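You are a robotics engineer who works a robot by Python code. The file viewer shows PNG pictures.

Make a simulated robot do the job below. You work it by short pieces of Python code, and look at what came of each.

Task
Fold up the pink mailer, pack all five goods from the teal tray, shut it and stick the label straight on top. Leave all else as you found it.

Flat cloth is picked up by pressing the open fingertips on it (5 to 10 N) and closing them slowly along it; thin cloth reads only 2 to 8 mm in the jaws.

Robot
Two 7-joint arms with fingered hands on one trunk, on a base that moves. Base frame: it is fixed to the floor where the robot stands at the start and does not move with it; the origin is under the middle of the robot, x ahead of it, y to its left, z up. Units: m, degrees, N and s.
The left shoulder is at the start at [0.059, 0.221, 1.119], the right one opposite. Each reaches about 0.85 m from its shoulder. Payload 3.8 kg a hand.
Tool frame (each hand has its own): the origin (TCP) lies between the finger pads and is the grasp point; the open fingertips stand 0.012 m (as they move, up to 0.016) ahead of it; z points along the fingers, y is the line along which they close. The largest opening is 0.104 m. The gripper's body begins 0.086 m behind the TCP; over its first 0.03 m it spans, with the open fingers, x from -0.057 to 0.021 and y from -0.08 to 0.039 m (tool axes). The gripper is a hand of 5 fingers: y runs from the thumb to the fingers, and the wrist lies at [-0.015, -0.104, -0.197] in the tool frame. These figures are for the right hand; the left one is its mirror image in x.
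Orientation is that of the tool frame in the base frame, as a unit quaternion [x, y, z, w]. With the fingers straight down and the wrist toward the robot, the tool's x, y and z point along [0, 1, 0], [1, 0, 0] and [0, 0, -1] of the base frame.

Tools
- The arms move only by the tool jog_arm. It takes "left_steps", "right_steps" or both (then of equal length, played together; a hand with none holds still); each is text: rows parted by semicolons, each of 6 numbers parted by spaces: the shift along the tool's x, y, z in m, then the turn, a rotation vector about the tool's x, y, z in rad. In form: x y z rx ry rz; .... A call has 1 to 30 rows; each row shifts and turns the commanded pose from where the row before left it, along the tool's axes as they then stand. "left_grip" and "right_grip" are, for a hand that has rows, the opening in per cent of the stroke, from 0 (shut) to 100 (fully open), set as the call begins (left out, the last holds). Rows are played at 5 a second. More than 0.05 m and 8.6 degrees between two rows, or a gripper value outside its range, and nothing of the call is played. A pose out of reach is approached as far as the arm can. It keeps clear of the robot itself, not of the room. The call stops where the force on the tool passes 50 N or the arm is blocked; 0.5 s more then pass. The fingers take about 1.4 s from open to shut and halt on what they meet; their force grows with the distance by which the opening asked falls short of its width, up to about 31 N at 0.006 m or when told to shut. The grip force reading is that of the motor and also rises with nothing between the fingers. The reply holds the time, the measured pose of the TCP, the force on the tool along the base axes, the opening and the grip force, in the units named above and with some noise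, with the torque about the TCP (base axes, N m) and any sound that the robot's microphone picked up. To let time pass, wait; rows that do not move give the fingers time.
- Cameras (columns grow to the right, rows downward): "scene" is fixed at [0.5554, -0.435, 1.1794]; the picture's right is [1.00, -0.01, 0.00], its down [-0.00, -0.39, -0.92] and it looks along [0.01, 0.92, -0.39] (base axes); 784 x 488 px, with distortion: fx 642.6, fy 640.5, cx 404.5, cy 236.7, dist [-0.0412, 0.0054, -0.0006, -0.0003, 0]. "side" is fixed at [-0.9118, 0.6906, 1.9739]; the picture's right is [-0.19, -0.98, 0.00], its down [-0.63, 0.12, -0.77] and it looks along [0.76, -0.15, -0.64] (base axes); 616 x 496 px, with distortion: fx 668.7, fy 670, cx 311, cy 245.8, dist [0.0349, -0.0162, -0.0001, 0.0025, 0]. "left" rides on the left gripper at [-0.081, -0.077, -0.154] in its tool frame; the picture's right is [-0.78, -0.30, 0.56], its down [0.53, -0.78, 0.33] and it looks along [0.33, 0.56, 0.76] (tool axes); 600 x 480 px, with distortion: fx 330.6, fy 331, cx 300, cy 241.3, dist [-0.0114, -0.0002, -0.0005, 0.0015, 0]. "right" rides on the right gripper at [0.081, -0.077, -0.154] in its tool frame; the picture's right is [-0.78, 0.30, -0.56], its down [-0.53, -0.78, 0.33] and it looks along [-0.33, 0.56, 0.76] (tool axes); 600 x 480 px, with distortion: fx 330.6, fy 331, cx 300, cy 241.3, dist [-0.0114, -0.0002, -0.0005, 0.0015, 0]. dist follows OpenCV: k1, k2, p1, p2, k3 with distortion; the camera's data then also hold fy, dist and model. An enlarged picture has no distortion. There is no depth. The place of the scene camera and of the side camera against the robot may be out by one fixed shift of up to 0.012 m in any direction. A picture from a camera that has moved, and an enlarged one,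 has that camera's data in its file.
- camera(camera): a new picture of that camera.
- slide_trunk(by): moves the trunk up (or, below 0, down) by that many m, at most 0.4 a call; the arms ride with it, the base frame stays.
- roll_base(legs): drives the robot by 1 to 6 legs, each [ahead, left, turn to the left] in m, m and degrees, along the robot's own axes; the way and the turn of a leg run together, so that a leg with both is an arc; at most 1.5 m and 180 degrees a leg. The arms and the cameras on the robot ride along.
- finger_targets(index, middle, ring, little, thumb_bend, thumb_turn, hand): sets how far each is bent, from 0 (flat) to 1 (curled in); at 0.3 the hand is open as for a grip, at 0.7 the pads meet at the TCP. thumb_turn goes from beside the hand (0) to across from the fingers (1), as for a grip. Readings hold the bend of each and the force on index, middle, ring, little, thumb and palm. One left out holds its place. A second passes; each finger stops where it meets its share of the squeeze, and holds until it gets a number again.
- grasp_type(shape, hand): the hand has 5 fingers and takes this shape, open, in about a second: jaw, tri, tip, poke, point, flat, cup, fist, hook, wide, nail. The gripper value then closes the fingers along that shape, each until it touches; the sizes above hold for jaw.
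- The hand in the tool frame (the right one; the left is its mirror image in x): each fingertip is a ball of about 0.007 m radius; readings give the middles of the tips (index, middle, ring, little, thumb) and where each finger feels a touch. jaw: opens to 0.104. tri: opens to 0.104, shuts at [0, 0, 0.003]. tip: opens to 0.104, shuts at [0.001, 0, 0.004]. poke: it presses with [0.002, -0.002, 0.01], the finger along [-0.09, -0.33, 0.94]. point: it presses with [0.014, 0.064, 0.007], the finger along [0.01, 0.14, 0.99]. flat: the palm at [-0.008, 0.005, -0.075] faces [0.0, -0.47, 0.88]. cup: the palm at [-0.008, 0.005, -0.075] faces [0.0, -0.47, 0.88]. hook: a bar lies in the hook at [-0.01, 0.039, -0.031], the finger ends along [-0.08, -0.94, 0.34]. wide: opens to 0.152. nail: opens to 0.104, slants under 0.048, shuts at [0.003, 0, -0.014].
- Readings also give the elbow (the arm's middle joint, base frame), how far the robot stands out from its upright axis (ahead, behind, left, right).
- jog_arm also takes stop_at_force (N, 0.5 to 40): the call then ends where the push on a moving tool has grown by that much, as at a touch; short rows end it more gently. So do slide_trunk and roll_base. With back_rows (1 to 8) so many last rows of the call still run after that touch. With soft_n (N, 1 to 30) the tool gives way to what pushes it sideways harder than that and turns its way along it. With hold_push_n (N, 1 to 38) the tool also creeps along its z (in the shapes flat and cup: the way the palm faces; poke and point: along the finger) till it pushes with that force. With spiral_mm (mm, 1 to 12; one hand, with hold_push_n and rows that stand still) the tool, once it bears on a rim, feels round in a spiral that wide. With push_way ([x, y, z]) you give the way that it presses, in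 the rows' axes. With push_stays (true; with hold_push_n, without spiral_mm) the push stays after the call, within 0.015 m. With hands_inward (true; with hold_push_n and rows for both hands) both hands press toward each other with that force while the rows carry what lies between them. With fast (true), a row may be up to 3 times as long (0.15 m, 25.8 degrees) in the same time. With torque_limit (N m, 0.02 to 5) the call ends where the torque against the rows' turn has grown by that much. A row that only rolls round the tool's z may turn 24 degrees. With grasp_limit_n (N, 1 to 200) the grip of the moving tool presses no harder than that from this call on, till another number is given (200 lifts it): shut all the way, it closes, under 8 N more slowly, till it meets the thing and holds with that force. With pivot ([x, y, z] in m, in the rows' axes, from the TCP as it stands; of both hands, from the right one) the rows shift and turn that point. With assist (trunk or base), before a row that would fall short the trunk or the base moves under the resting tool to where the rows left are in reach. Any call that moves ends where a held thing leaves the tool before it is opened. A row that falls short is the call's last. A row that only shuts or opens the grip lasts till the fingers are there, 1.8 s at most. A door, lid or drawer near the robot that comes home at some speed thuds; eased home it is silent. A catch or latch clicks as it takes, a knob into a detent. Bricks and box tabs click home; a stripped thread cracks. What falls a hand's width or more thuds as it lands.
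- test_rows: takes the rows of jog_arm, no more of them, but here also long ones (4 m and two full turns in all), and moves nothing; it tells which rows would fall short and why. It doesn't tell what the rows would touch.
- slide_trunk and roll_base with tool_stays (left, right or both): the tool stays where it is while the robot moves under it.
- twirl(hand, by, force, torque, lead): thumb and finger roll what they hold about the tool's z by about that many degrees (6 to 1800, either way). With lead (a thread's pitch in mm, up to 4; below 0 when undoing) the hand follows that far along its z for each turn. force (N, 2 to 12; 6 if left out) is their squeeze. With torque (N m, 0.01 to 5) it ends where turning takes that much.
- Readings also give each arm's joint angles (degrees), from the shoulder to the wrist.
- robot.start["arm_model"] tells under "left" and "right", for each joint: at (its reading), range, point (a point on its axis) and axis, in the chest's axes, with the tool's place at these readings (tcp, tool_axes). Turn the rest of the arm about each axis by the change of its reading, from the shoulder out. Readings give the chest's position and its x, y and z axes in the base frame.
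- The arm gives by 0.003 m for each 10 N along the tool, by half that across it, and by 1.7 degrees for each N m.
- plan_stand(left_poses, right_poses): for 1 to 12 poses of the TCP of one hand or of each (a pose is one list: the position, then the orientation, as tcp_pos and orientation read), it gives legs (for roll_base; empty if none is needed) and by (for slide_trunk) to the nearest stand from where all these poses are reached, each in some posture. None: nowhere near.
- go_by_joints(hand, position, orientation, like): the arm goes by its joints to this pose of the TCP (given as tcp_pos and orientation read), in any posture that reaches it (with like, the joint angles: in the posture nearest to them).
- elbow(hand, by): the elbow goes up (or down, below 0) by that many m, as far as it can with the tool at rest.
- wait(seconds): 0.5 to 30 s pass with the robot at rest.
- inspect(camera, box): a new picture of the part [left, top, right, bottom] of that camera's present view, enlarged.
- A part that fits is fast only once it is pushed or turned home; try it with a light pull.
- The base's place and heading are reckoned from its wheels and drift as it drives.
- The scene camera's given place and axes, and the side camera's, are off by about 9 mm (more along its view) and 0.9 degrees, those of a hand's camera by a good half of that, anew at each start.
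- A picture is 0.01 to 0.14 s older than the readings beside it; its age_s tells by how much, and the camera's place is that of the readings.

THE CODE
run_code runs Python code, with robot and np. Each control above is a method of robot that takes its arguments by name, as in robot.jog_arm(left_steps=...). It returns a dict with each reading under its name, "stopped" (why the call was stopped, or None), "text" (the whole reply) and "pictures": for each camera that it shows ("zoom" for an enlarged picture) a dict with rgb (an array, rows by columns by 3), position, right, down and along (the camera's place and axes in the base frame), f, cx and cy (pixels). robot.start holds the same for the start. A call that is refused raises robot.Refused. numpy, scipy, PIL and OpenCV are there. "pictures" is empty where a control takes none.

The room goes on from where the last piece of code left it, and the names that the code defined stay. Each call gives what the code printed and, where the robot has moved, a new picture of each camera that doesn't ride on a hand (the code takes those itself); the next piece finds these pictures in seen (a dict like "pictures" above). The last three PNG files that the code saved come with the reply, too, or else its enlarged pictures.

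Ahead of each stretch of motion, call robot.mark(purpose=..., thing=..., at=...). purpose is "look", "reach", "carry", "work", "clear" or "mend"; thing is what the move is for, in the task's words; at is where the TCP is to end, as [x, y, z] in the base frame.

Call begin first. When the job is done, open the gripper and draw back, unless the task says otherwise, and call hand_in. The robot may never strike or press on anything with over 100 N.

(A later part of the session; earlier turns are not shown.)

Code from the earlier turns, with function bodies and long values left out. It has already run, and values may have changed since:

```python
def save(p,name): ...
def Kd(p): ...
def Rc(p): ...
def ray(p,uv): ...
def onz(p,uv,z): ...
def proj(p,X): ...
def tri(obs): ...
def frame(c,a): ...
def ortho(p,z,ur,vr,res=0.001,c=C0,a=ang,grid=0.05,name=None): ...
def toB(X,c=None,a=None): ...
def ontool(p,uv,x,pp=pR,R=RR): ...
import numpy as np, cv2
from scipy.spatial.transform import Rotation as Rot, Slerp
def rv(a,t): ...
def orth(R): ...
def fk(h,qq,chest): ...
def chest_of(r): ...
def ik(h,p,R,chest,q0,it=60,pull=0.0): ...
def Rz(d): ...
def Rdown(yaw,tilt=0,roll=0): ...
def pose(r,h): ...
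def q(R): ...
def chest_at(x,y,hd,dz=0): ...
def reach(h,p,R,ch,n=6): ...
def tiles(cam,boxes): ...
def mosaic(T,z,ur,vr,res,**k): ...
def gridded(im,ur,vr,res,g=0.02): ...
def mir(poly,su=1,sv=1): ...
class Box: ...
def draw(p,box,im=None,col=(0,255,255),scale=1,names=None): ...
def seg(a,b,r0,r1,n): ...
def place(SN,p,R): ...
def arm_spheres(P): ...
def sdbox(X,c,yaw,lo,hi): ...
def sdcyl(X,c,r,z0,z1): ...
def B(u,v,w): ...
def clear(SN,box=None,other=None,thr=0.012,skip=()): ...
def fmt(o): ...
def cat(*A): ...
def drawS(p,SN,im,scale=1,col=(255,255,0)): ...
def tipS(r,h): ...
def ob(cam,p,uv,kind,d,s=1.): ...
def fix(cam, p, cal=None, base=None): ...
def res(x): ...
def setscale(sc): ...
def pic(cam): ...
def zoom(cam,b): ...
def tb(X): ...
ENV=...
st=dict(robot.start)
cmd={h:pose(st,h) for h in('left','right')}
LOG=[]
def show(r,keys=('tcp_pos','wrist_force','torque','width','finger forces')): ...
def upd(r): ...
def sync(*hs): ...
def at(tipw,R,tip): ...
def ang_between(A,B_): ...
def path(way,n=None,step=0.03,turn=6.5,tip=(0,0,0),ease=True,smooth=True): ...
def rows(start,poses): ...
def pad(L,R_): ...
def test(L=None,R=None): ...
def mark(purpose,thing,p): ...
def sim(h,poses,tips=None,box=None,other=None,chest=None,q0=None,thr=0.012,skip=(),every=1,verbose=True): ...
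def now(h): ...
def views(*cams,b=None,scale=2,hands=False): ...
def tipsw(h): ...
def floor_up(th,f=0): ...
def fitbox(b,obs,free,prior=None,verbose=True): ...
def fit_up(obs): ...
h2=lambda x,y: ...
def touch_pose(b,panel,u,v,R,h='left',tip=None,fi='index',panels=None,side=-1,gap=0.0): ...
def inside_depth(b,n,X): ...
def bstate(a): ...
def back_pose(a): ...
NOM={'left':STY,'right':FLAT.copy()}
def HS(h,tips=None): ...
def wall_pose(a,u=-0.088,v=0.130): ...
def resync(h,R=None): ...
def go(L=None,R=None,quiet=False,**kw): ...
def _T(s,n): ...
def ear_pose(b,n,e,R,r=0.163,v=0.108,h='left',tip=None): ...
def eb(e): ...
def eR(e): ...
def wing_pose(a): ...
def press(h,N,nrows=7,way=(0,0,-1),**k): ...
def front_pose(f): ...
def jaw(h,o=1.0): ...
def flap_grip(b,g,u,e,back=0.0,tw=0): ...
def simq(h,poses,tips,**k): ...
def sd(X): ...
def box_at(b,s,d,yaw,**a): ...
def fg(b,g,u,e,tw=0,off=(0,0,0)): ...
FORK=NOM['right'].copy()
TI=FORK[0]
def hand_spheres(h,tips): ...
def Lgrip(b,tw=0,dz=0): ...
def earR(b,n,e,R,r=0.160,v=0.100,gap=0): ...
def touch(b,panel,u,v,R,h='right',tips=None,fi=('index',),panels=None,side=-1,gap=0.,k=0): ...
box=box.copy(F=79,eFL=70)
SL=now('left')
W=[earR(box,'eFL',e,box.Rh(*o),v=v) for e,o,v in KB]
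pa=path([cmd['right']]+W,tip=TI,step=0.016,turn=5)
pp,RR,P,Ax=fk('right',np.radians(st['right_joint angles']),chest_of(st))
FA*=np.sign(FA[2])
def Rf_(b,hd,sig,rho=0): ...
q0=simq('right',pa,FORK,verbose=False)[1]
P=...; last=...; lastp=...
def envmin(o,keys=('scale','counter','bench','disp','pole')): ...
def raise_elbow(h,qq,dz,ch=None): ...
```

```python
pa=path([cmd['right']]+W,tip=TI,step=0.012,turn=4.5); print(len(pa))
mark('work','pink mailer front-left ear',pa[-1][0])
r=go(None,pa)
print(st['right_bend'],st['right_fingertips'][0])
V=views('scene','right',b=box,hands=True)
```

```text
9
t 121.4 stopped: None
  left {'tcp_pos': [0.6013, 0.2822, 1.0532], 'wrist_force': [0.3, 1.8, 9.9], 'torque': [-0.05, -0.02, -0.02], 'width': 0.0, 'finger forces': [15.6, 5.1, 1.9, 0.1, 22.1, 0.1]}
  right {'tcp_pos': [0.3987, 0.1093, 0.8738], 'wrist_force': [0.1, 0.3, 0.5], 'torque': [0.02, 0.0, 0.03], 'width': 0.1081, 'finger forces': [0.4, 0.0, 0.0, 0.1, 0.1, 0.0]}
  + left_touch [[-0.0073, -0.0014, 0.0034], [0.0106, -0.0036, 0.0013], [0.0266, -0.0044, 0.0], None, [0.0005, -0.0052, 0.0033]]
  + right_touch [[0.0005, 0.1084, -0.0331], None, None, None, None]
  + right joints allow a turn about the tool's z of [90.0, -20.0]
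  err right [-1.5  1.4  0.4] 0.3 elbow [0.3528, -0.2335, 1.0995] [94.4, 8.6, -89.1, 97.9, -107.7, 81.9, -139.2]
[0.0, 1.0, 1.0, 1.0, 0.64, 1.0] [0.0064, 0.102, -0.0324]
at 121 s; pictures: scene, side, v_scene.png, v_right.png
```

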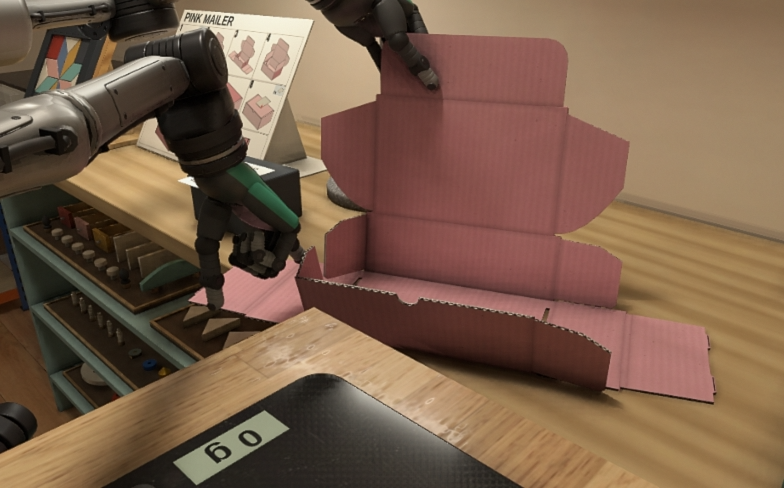

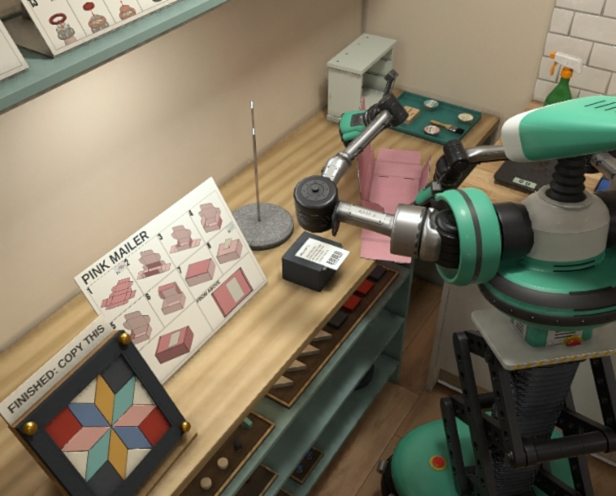

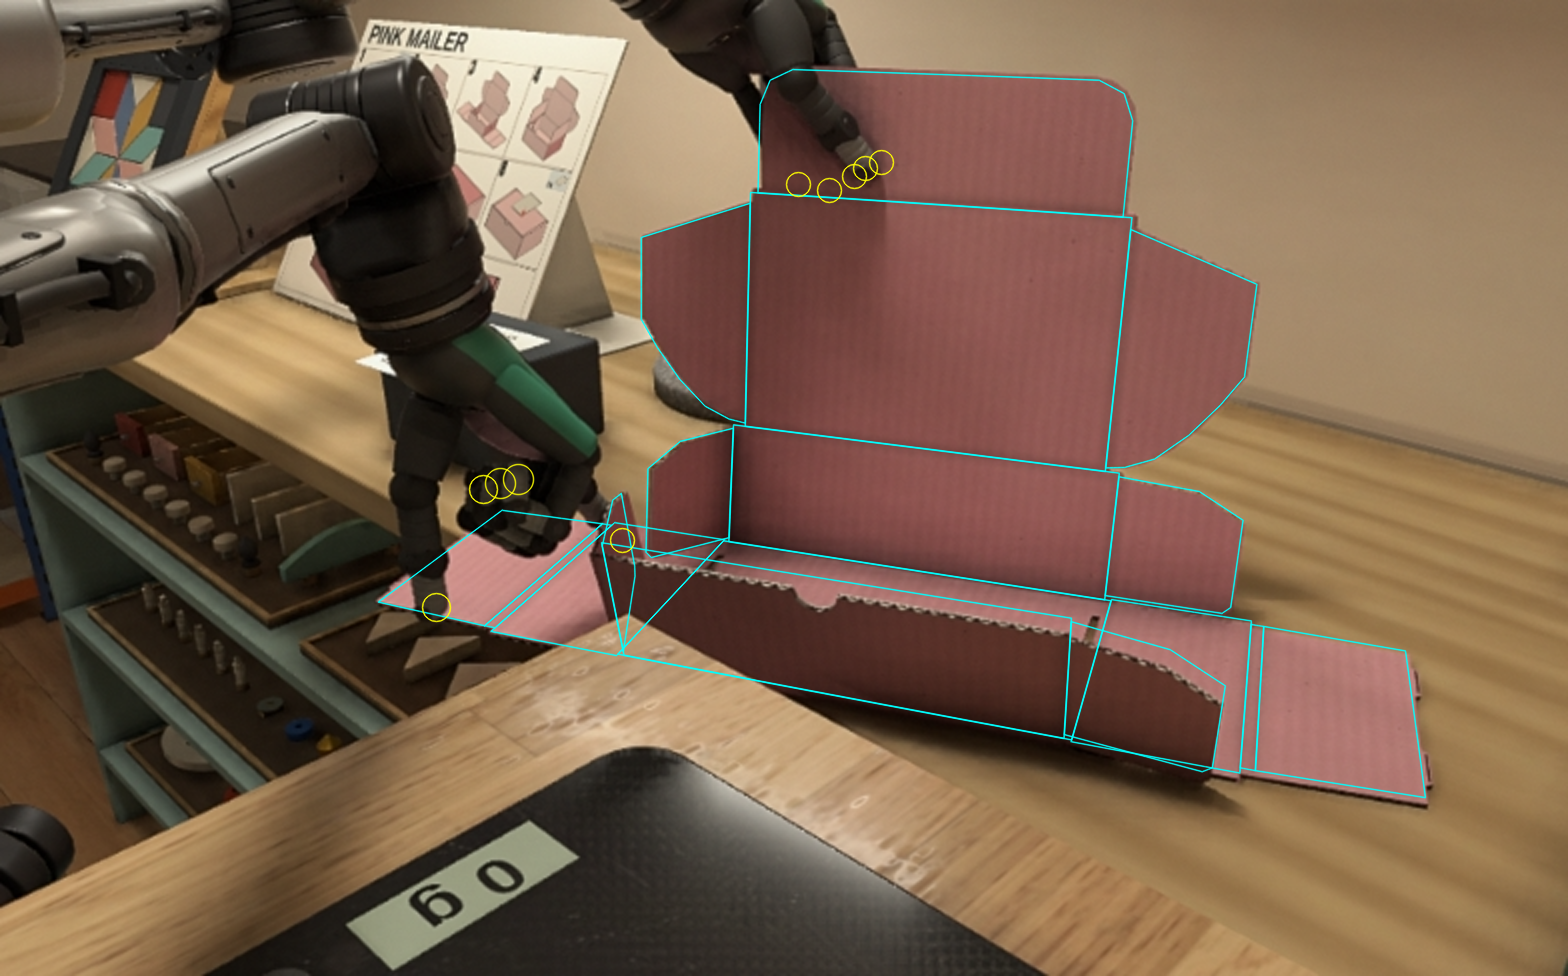

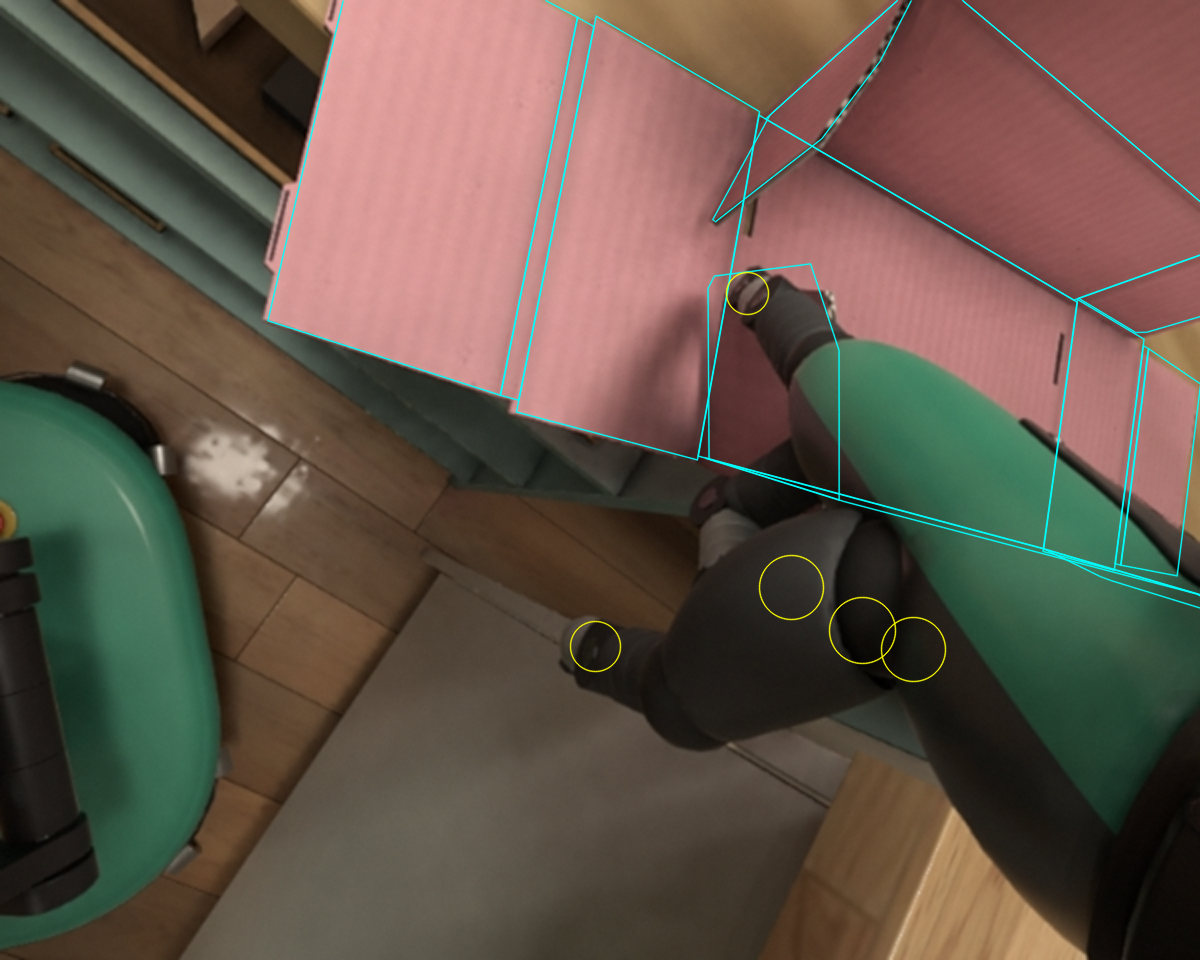

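```python
box=box.copy(F=71.5,eFL=73)
FORK=np.array(st['right_fingertips']); FORK[0]=[0.0115,0.096,-0.0249]; TI=FORK[0].copy(); NOM['right']=FORK.copy()
RU=Rf_(box,84,50,0)
c0=cmd['right']; t0=box.inv(c0[0]+c0[1]@TI)[0]; print(t0)
sl=Slerp([0,1],Rot.from_matrix([c0[1],RU]))
Wd=[c0,at(box.P(t0[0]-0.03,t0[1]-0.004,t0[2]+0.004),sl(0.2).as_matrix(),TI),at(box.P(-0.238,-0.088,0.032),sl(0.7).as_matrix(),TI)]
pb=path(Wd,tip=TI,step=0.02,turn=5)
o,q1=simq('right',pb,FORK,box=box,other=SL,thr=0.012); print(envmin(o))
q1=raise_elbow('right',q1,0.07); print(np.degrees(q1).round(0))
eU=touch(box,'iL',-0.246,-0.032,RU,gap=0.003)
pc=path([Wd[-1],at(box.P(-0.246,-0.093,0.002),RU,TI),at(box.P(-0.246,-0.072,-0.022),RU,TI),eU],tip=TI,step=0.02,turn=5)
o,q2=simq('right',pc,FORK,box=box,other=SL,thr=0.012,q0=q1); print(envmin(o),box.inv(eU[0]+RU@TI))
UP=[(0,(84,50,0),-.032),(15,(84,50,0),-.032),(30,(83,50,0),-.031),(45,(82,50,0),-.030),(60,(81,50,0),-.029),(75,(80,50,0),-.028),(90,(80,50,0),-.028)]
WU=[touch(box.copy(oL=a),'iL',-0.246-0.008*a/90,v,Rf_(box,*o),panels=['iL','sL','oL']) for a,o,v in UP]
o,qq=simq('right',WU,FORK,box=[box.copy(oL=a,eFL=max(73,a),eBL=max(67,a)) for a,_,_ in UP],other=SL,thr=0.015,q0=q2)
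print([box.inv(p+R@TI)[0].round(3).tolist() for p,R in WU])
```

```text
[-0.1438 -0.0284  0.0354]
   6   ('q', [87.0, 28.0, -96.0, 131.0, -130.0, 66.0, -130.0], 'elb', [-0.09, -0.56, 0.24])
{'scale': 81, 'counter': 86, 'bench': 33, 'disp': 165, 'pole': 370}
[ 103.   25. -108.  131. -127.   56. -121.]
   4  index/iL:9 
   5  index/iL:7 
   6  index/iL:4 
   7  index/iL:2 ('q', [89.0, 17.0, -114.0, 115.0, -148.0, 44.0, -120.0], 'elb', [-0.09, -0.51, 0.23])
{'scale': 43, 'counter': 51, 'bench': 19, 'disp': 126, 'pole': 376} [[-0.246 -0.032 -0.047]]
   0  index/iL:0 
   1  index/iL:0 
   2  index/iL:0 
   3  index/iL:0 
   4  index/iL:0 
   5  index/iL:0 
   6  index/iL:0 ('q', [111.0, 27.0, -101.0, 113.0, -105.0, 46.0, -146.0], 'elb', [-0.09, -0.56, 0.34])
[[-0.246, -0.032, -0.044], [-0.254, -0.032, -0.007], [-0.25, -0.031, 0.033], [-0.232, -0.03, 0.072], [-0.202, -0.029, 0.106], [-0.165, -0.028, 0.127], [-0.128, -0.028, 0.136]]
at 121 s; pictures: none, as the robot has not moved
```

```python
mark('reach','pink mailer left side wall',eU[0])
r=go(None,pb,quiet=True)
upd(robot.finger_targets(index=0.0,thumb_bend=0.61,hand='right'))
r=upd(robot.elbow(hand='right',by=0.07)); print(r['stopped'],st['right_elbow'],st['right_joint angles'],st['right_fingertips'],st['right_bend'])
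print((pose(st,'right')[0]-cmd['right'][0]).round(4))
o,q2=simq('right',pc,FORK,box=box,other=SL,thr=0.012,verbose=False); em=envmin(o); print(em,np.degrees(q2).round(0))
if em['scale']>25:
    r=go(None,pc)
NOM['right']=np.array(st['right_fingertips']); FORK=NOM['right'].copy(); TI=FORK[0].copy()
V=views('scene','right',b=box,hands=True)
```

```text
None [0.3373, -0.3182, 1.1305] [103.7, 24.8, -107.4, 131.0, -126.3, 56.5, -120.2] [[0.0116, 0.0963, -0.0251], [-0.0084, -0.007, -0.0571], [-0.0242, -0.0103, -0.0633], [-0.0357, -0.0098, -0.0673], [-0.0001, -0.0206, 0.0035]] [0.0, 1.0, 1.0, 1.0, 0.62, 1.0]
[-0.001   0.0017  0.0024]
{'scale': 43, 'counter': 51, 'bench': 19, 'disp': 126, 'pole': 376} [  89.   17. -114.  115. -148.   44. -120.]
t 127.5 stopped: None
  left {'tcp_pos': [0.6016, 0.2821, 1.0534], 'wrist_force': [1.3, 1.4, 10.0], 'torque': [-0.06, -0.03, -0.01], 'width': 0.0, 'finger forces': [15.2, 6.5, 1.7, 0.0, 22.7, 0.1]}
  right {'tcp_pos': [0.3265, 0.1329, 0.7498], 'wrist_force': [0.0, -0.5, 0.6], 'torque': [0.0, -0.01, -0.03], 'width': 0.1048, 'finger forces': [0.0, 0.1, 0.1, 0.1, 0.0, 0.0]}
  + left_touch [[-0.0073, -0.0016, 0.004], [0.012, -0.0033, 0.002], [0.0268, -0.0055, 0.0], None, [-0.0002, -0.0055, 0.0036]]
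  + right joints allow a turn about the tool's z of [360.0, -30.0]
  err right [-1.9  2.1  2.4] 0.3 elbow [0.3378, -0.2828, 1.0572] [88.7, 17.4, -113.0, 115.7, -147.8, 45.0, -119.7]
at 128 s; pictures: scene, side, v_scene.png, v_right.png
```

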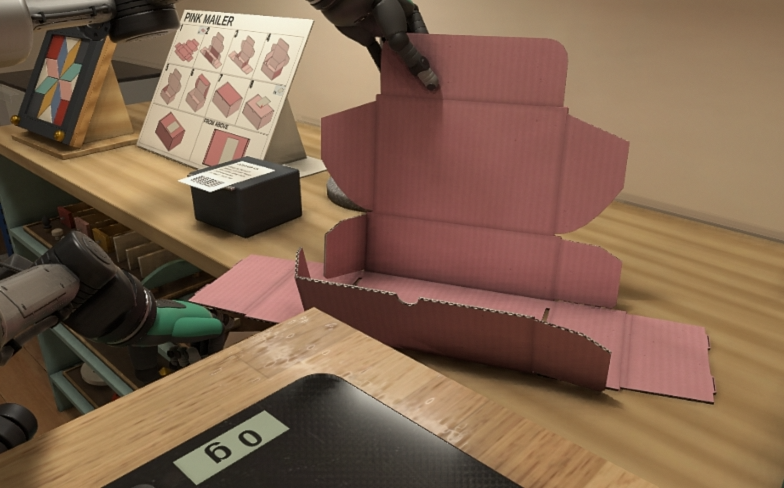

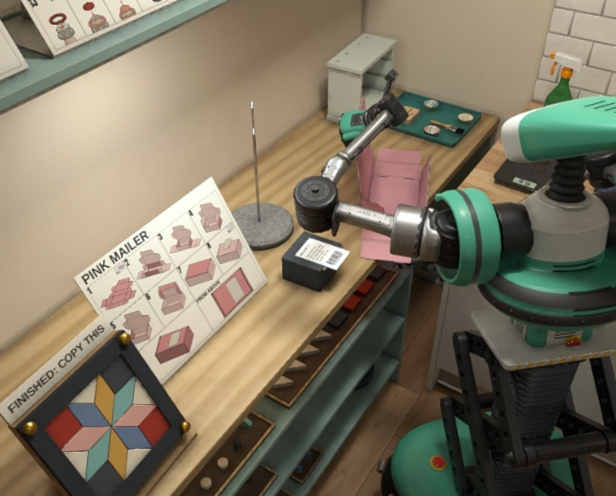

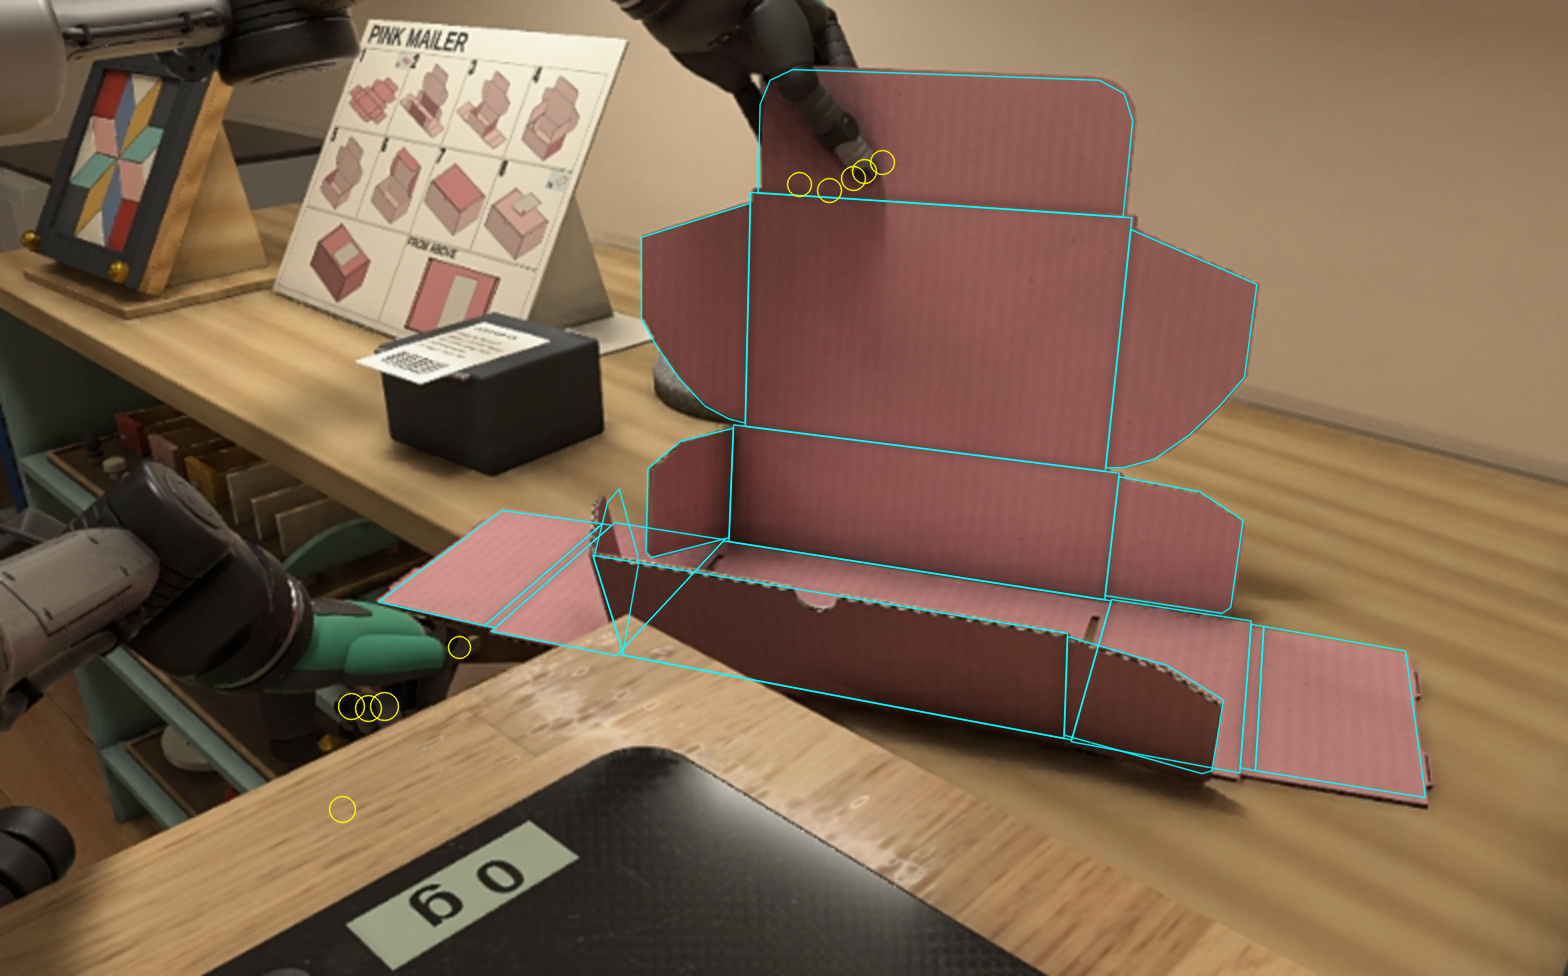

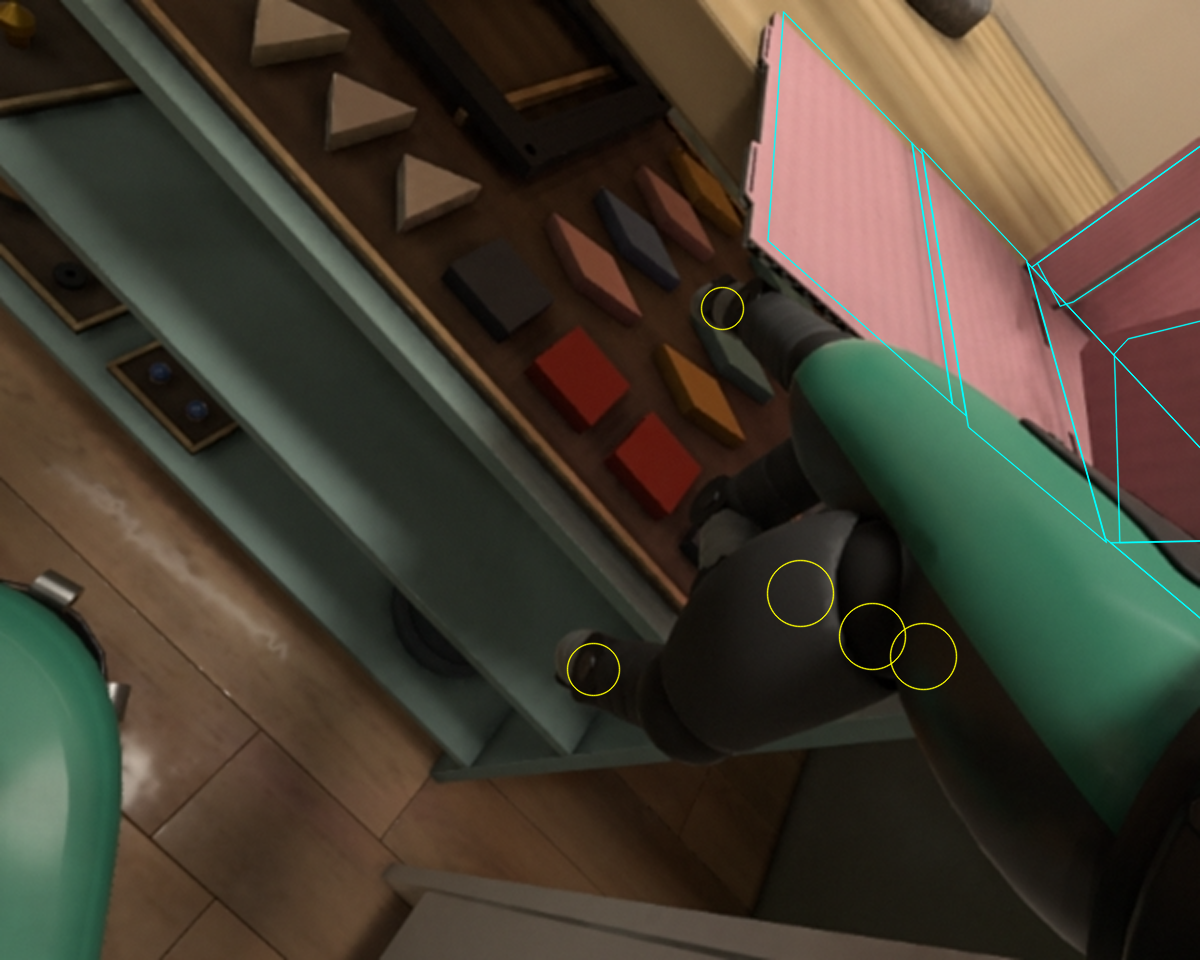

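```python
box=box.copy(eFL=66)
def upose(a,b=None):
    b=b or box; o=[np.interp(a,[0,15,60,75,95],x) for x in ([84,84,81,80,80],[50,50,50,50,50],[0,0,0,0,0])]
    return touch(b.copy(oL=a),'iL',-0.246-0.008*a/90,np.interp(a,[0,90],[-.032,-.028]),Rf_(b,*o),panels=['iL','sL','oL'])
pR=path([cmd['right']]+[upose(a) for a in (0,12,24,36,48,60)],tip=TI,step=0.015,turn=5); print(len(pR))
mark('work','pink mailer left side wall',upose(92)[0])
r=go(None,pR)
print(st['right_fingertips'][0],box.inv(tipsw('right')[0]))
V=views('scene','right',b=box.copy(oL=55),hands=True)
```

```text
13
t 130.6 stopped: None
  left {'tcp_pos': [0.6015, 0.2823, 1.0527], 'wrist_force': [2.0, 1.1, 9.2], 'torque': [-0.04, -0.01, 0.05], 'width': 0.0, 'finger forces': [16.4, 6.2, 1.8, 0.1, 23.5, 0.0]}
  right {'tcp_pos': [0.3625, 0.1211, 0.9021], 'wrist_force': [-0.5, -0.6, -0.6], 'torque': [-0.08, -0.02, 0.05], 'width': 0.1157, 'finger forces': [1.0, 0.0, 0.1, 0.1, 0.0, 0.0]}
  + left_touch [[-0.0069, -0.0007, 0.0046], [0.0109, -0.0035, 0.0021], [0.0261, -0.0033, 0.0001], None, [0.0001, -0.0049, 0.0029]]
  + right_touch [[0.0067, 0.0751, -0.0561], None, None, None, None]
  + right joints allow a turn about the tool's z of [330.0, -20.0]
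  err right [-3.8  1.6  2.3] 0.2 elbow [0.3394, -0.3126, 1.153] [107.7, 23.3, -101.2, 122.1, -118.4, 49.8, -129.1]
[0.0161, 0.1038, -0.0358] [[-0.2089 -0.0214  0.1187]]
at 131 s; pictures: scene, side, v_scene.png, v_right.png
```

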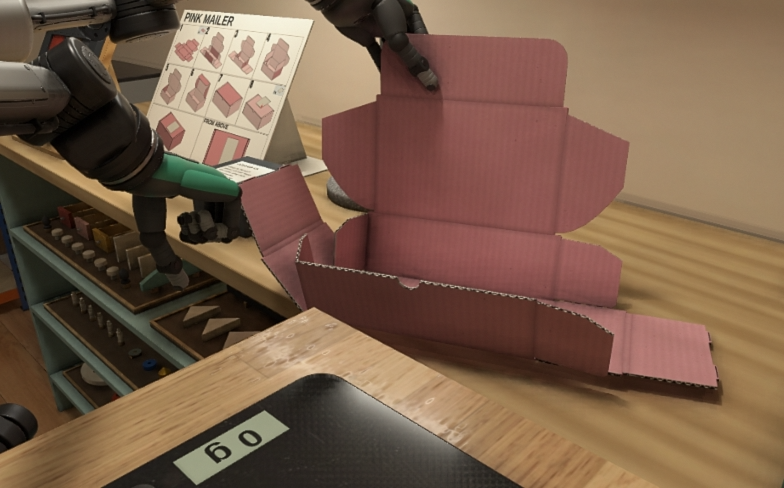

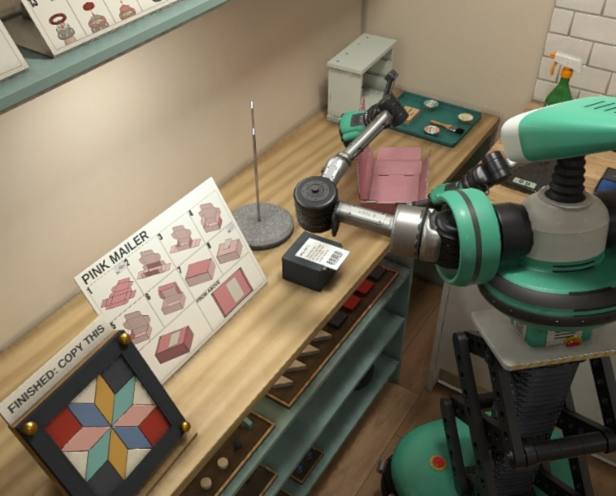

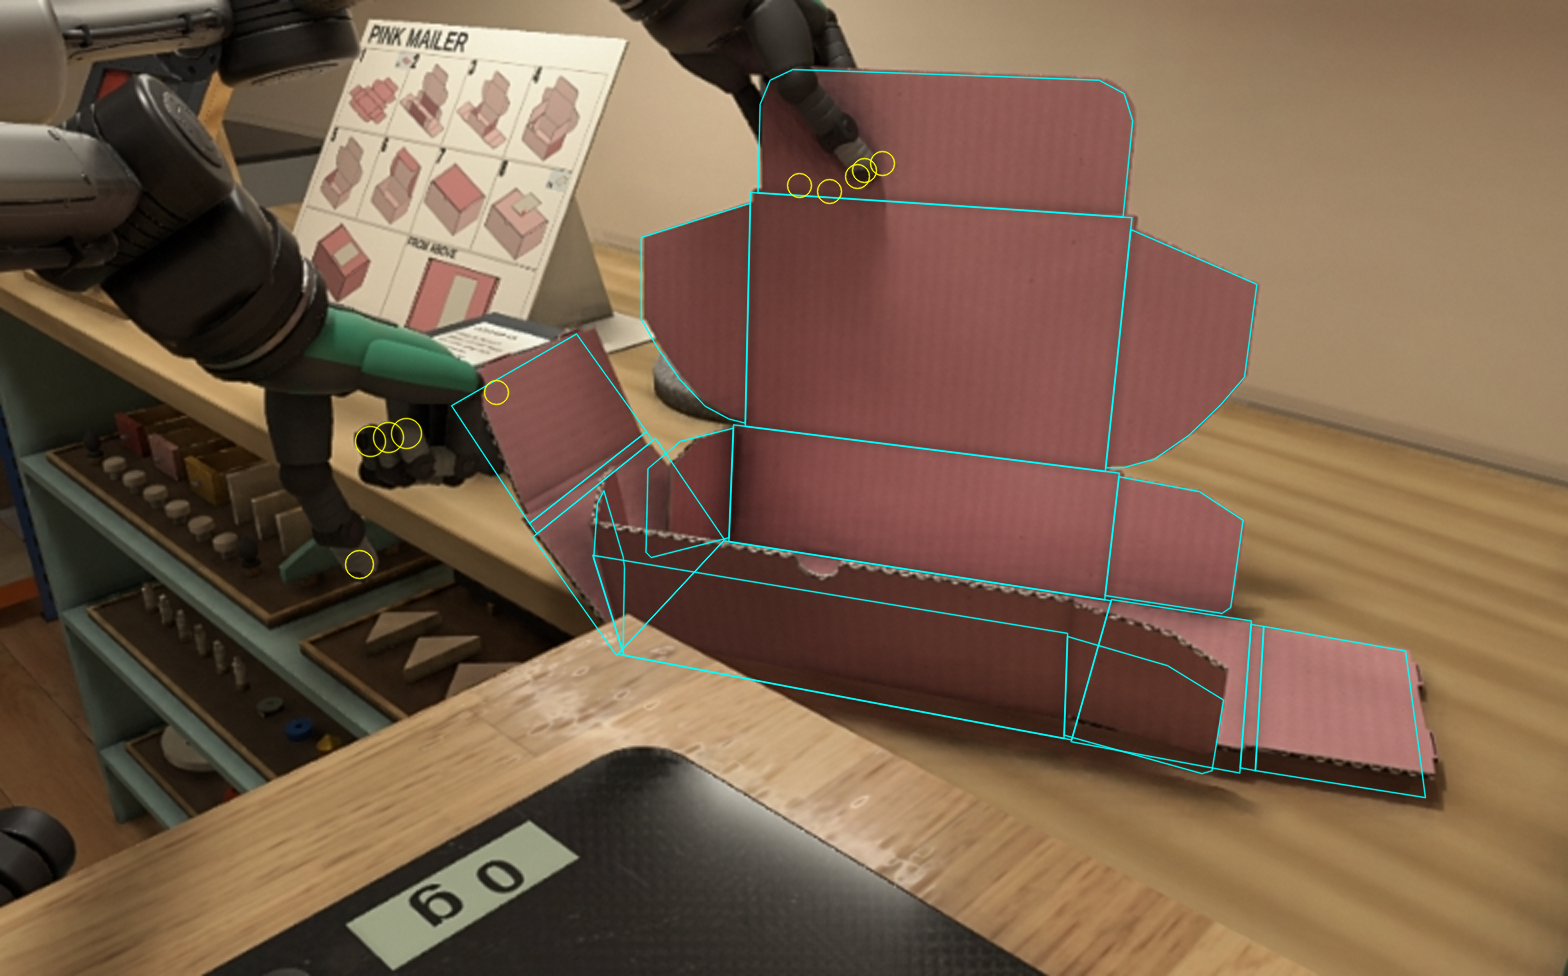

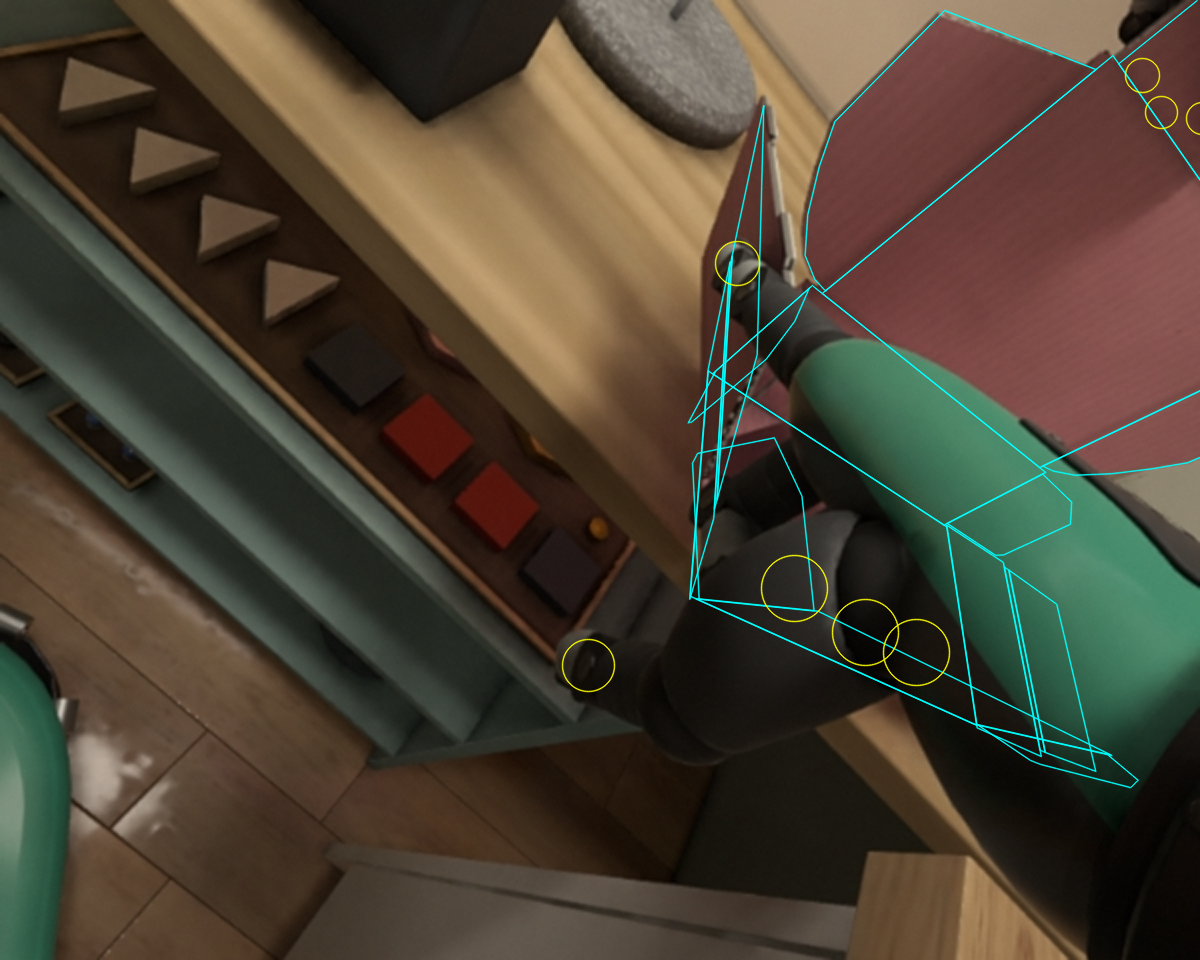

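```python
FX=FORK.copy(); FX[0]=[0.013,0.1035,-0.0355]; TX=FX[0].copy()
def bside(b,a,phi,**k): return b.copy(oL=a,sL=phi/2,iL=phi/2,eFL=max(66,min(a,90)),eBL=max(67,min(a,90)),**k)
def rollpose(a,phi,o,u=-0.252,v=-0.028,b=None,gap=0,**k):
    b=bside(b or box,a,phi,**k); return touch(b,'iL',u,v,b.Rh(*o),tips=FX,panels=['iL','sL','oL'],gap=gap)
KR=[(64,12,(79,3,0),-.248),(76,12,(76,2,0),-.248),(88,14,(73,1,0),-.249),(91,30,(73,0,0),-.251),(91,50,(75,0,0),-.253),(91,70,(79,-1,0),-.254)]
WR=[rollpose(a,ph,o,u) for a,ph,o,u in KR]
print(box.inv(cmd['right'][0]+cmd['right'][1]@TX).round(3),[box.inv(p+R@TX)[0].round(3).tolist() for p,R in WR])
def Larc(c,deg,dz=0):
    h=box.P(0,0.0708,-0.003); Rr=rv(box.R[:,0],np.radians(deg)); return h+Rr@(c[0]-h)+[0,0,dz],Rr@c[1]
L88=Larc(cmd['left'],7.5); oL,qL=simq('left',[L88],NOM['left'])
o,qq=simq('right',WR,FX,box=[bside(box,a,ph,B=80 if a<80 else 88) for a,ph,_,_ in KR],other=oL[0],thr=0.015)
pR=path([cmd['right']]+WR,tip=TX,step=0.012,turn=4); print(len(pR)); 
print([round(float(box.inv(p+R@TX)[0,0]),3) for p,R in pR])
```

```text
[[-0.202 -0.023  0.116]] [[-0.176, -0.028, 0.118], [-0.149, -0.028, 0.127], [-0.12, -0.028, 0.132], [-0.098, -0.028, 0.131], [-0.08, -0.028, 0.123], [-0.066, -0.028, 0.108]]
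   0   ('q', [100.0, 60.0, -78.0, 118.0, 41.0, -95.0, 127.0], 'elb', [-0.45, 0.15, 0.3])
   0  index/iL:0 
   1  index/iL:0 
   2  index/iL:0 
   3  index/iL:0 
   4  index/iL:0 
   5  index/iL:0 thumb/counter:15 ('q', [107.0, 27.0, -102.0, 102.0, -98.0, 46.0, -159.0], 'elb', [-0.08, -0.56, 0.32])
15
[-0.194, -0.187, -0.178, -0.168, -0.158, -0.146, -0.134, -0.121, -0.108, -0.096, -0.087, -0.08, -0.074, -0.07, -0.066]
at 131 s; pictures: none, as the robot has not moved
```

```python
VV=[-.028,-.028,-.027,-.022,-.015,-.008]
WR=[rollpose(a,ph,o,u,v) for (a,ph,o,u),v in zip(KR,VV)]
pR=path([cmd['right']]+WR,tip=TX,step=0.012,turn=4); n=len(pR)
o,qq=simq('right',pR,FX,other=oL[0],thr=0.02)
pL=[Larc(cmd['left'],7.5*np.clip((i-4)/5,0,1)) for i in range(n)]
mark('work','pink mailer left side wall',pR[-1][0])
r=go(pL,pR)
print(st['right_fingertips'][0],box.inv(tipsw('right')[[0,4]]))
box=bside(box,90,62,B=87.5)
V=views('scene','right','left',b=box,hands=True)
```

```text
15   ('q', [106.0, 24.0, -101.0, 98.0, -98.0, 47.0, -159.0], 'elb', [-0.08, -0.54, 0.32])
t 134.3 stopped: None
  left {'tcp_pos': [0.5896, 0.2531, 1.0578], 'wrist_force': [3.3, -0.2, 9.2], 'torque': [0.0, -0.03, 0.02], 'width': 0.0, 'finger forces': [14.4, 7.2, 1.7, 0.0, 22.4, 0.0]}
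  right {'tcp_pos': [0.4932, 0.0874, 0.9051], 'wrist_force': [-2.9, 0.7, 4.7], 'torque': [0.42, -0.25, 0.35], 'width': 0.1016, 'finger forces': [5.9, 0.0, 0.0, 0.0, 0.0, 0.0]}
  + left_touch [[-0.0057, -0.0003, 0.004], [0.0101, -0.002, 0.0022], [0.0267, -0.0035, 0.0001], None, [-0.0004, -0.004, 0.0023]]
  + right_touch [[0.0149, 0.0927, -0.0175], None, None, None, None]
  + left joints allow a turn about the tool's z of [80.0, -60.0]
  + right joints allow a turn about the tool's z of [130.0, 0.0]
  err left [-0.7 -2.6  5.6] 0.4 elbow [0.2361, 0.4563, 1.128] [99.7, 59.0, -77.2, 117.4, 40.8, -95.9, 126.4]
  err right [-1.2  2.1  6.4] 1.1 elbow [0.3353, -0.3125, 1.1477] [106.1, 24.2, -100.3, 99.0, -97.8, 46.1, -159.0]
[0.0155, 0.0932, -0.0211] [[-0.0723 -0.0167  0.102 ]
 [-0.0786 -0.1314  0.0773]]
at 134 s; pictures: scene, side, v_scene.png, v_right.png, v_left.png
```

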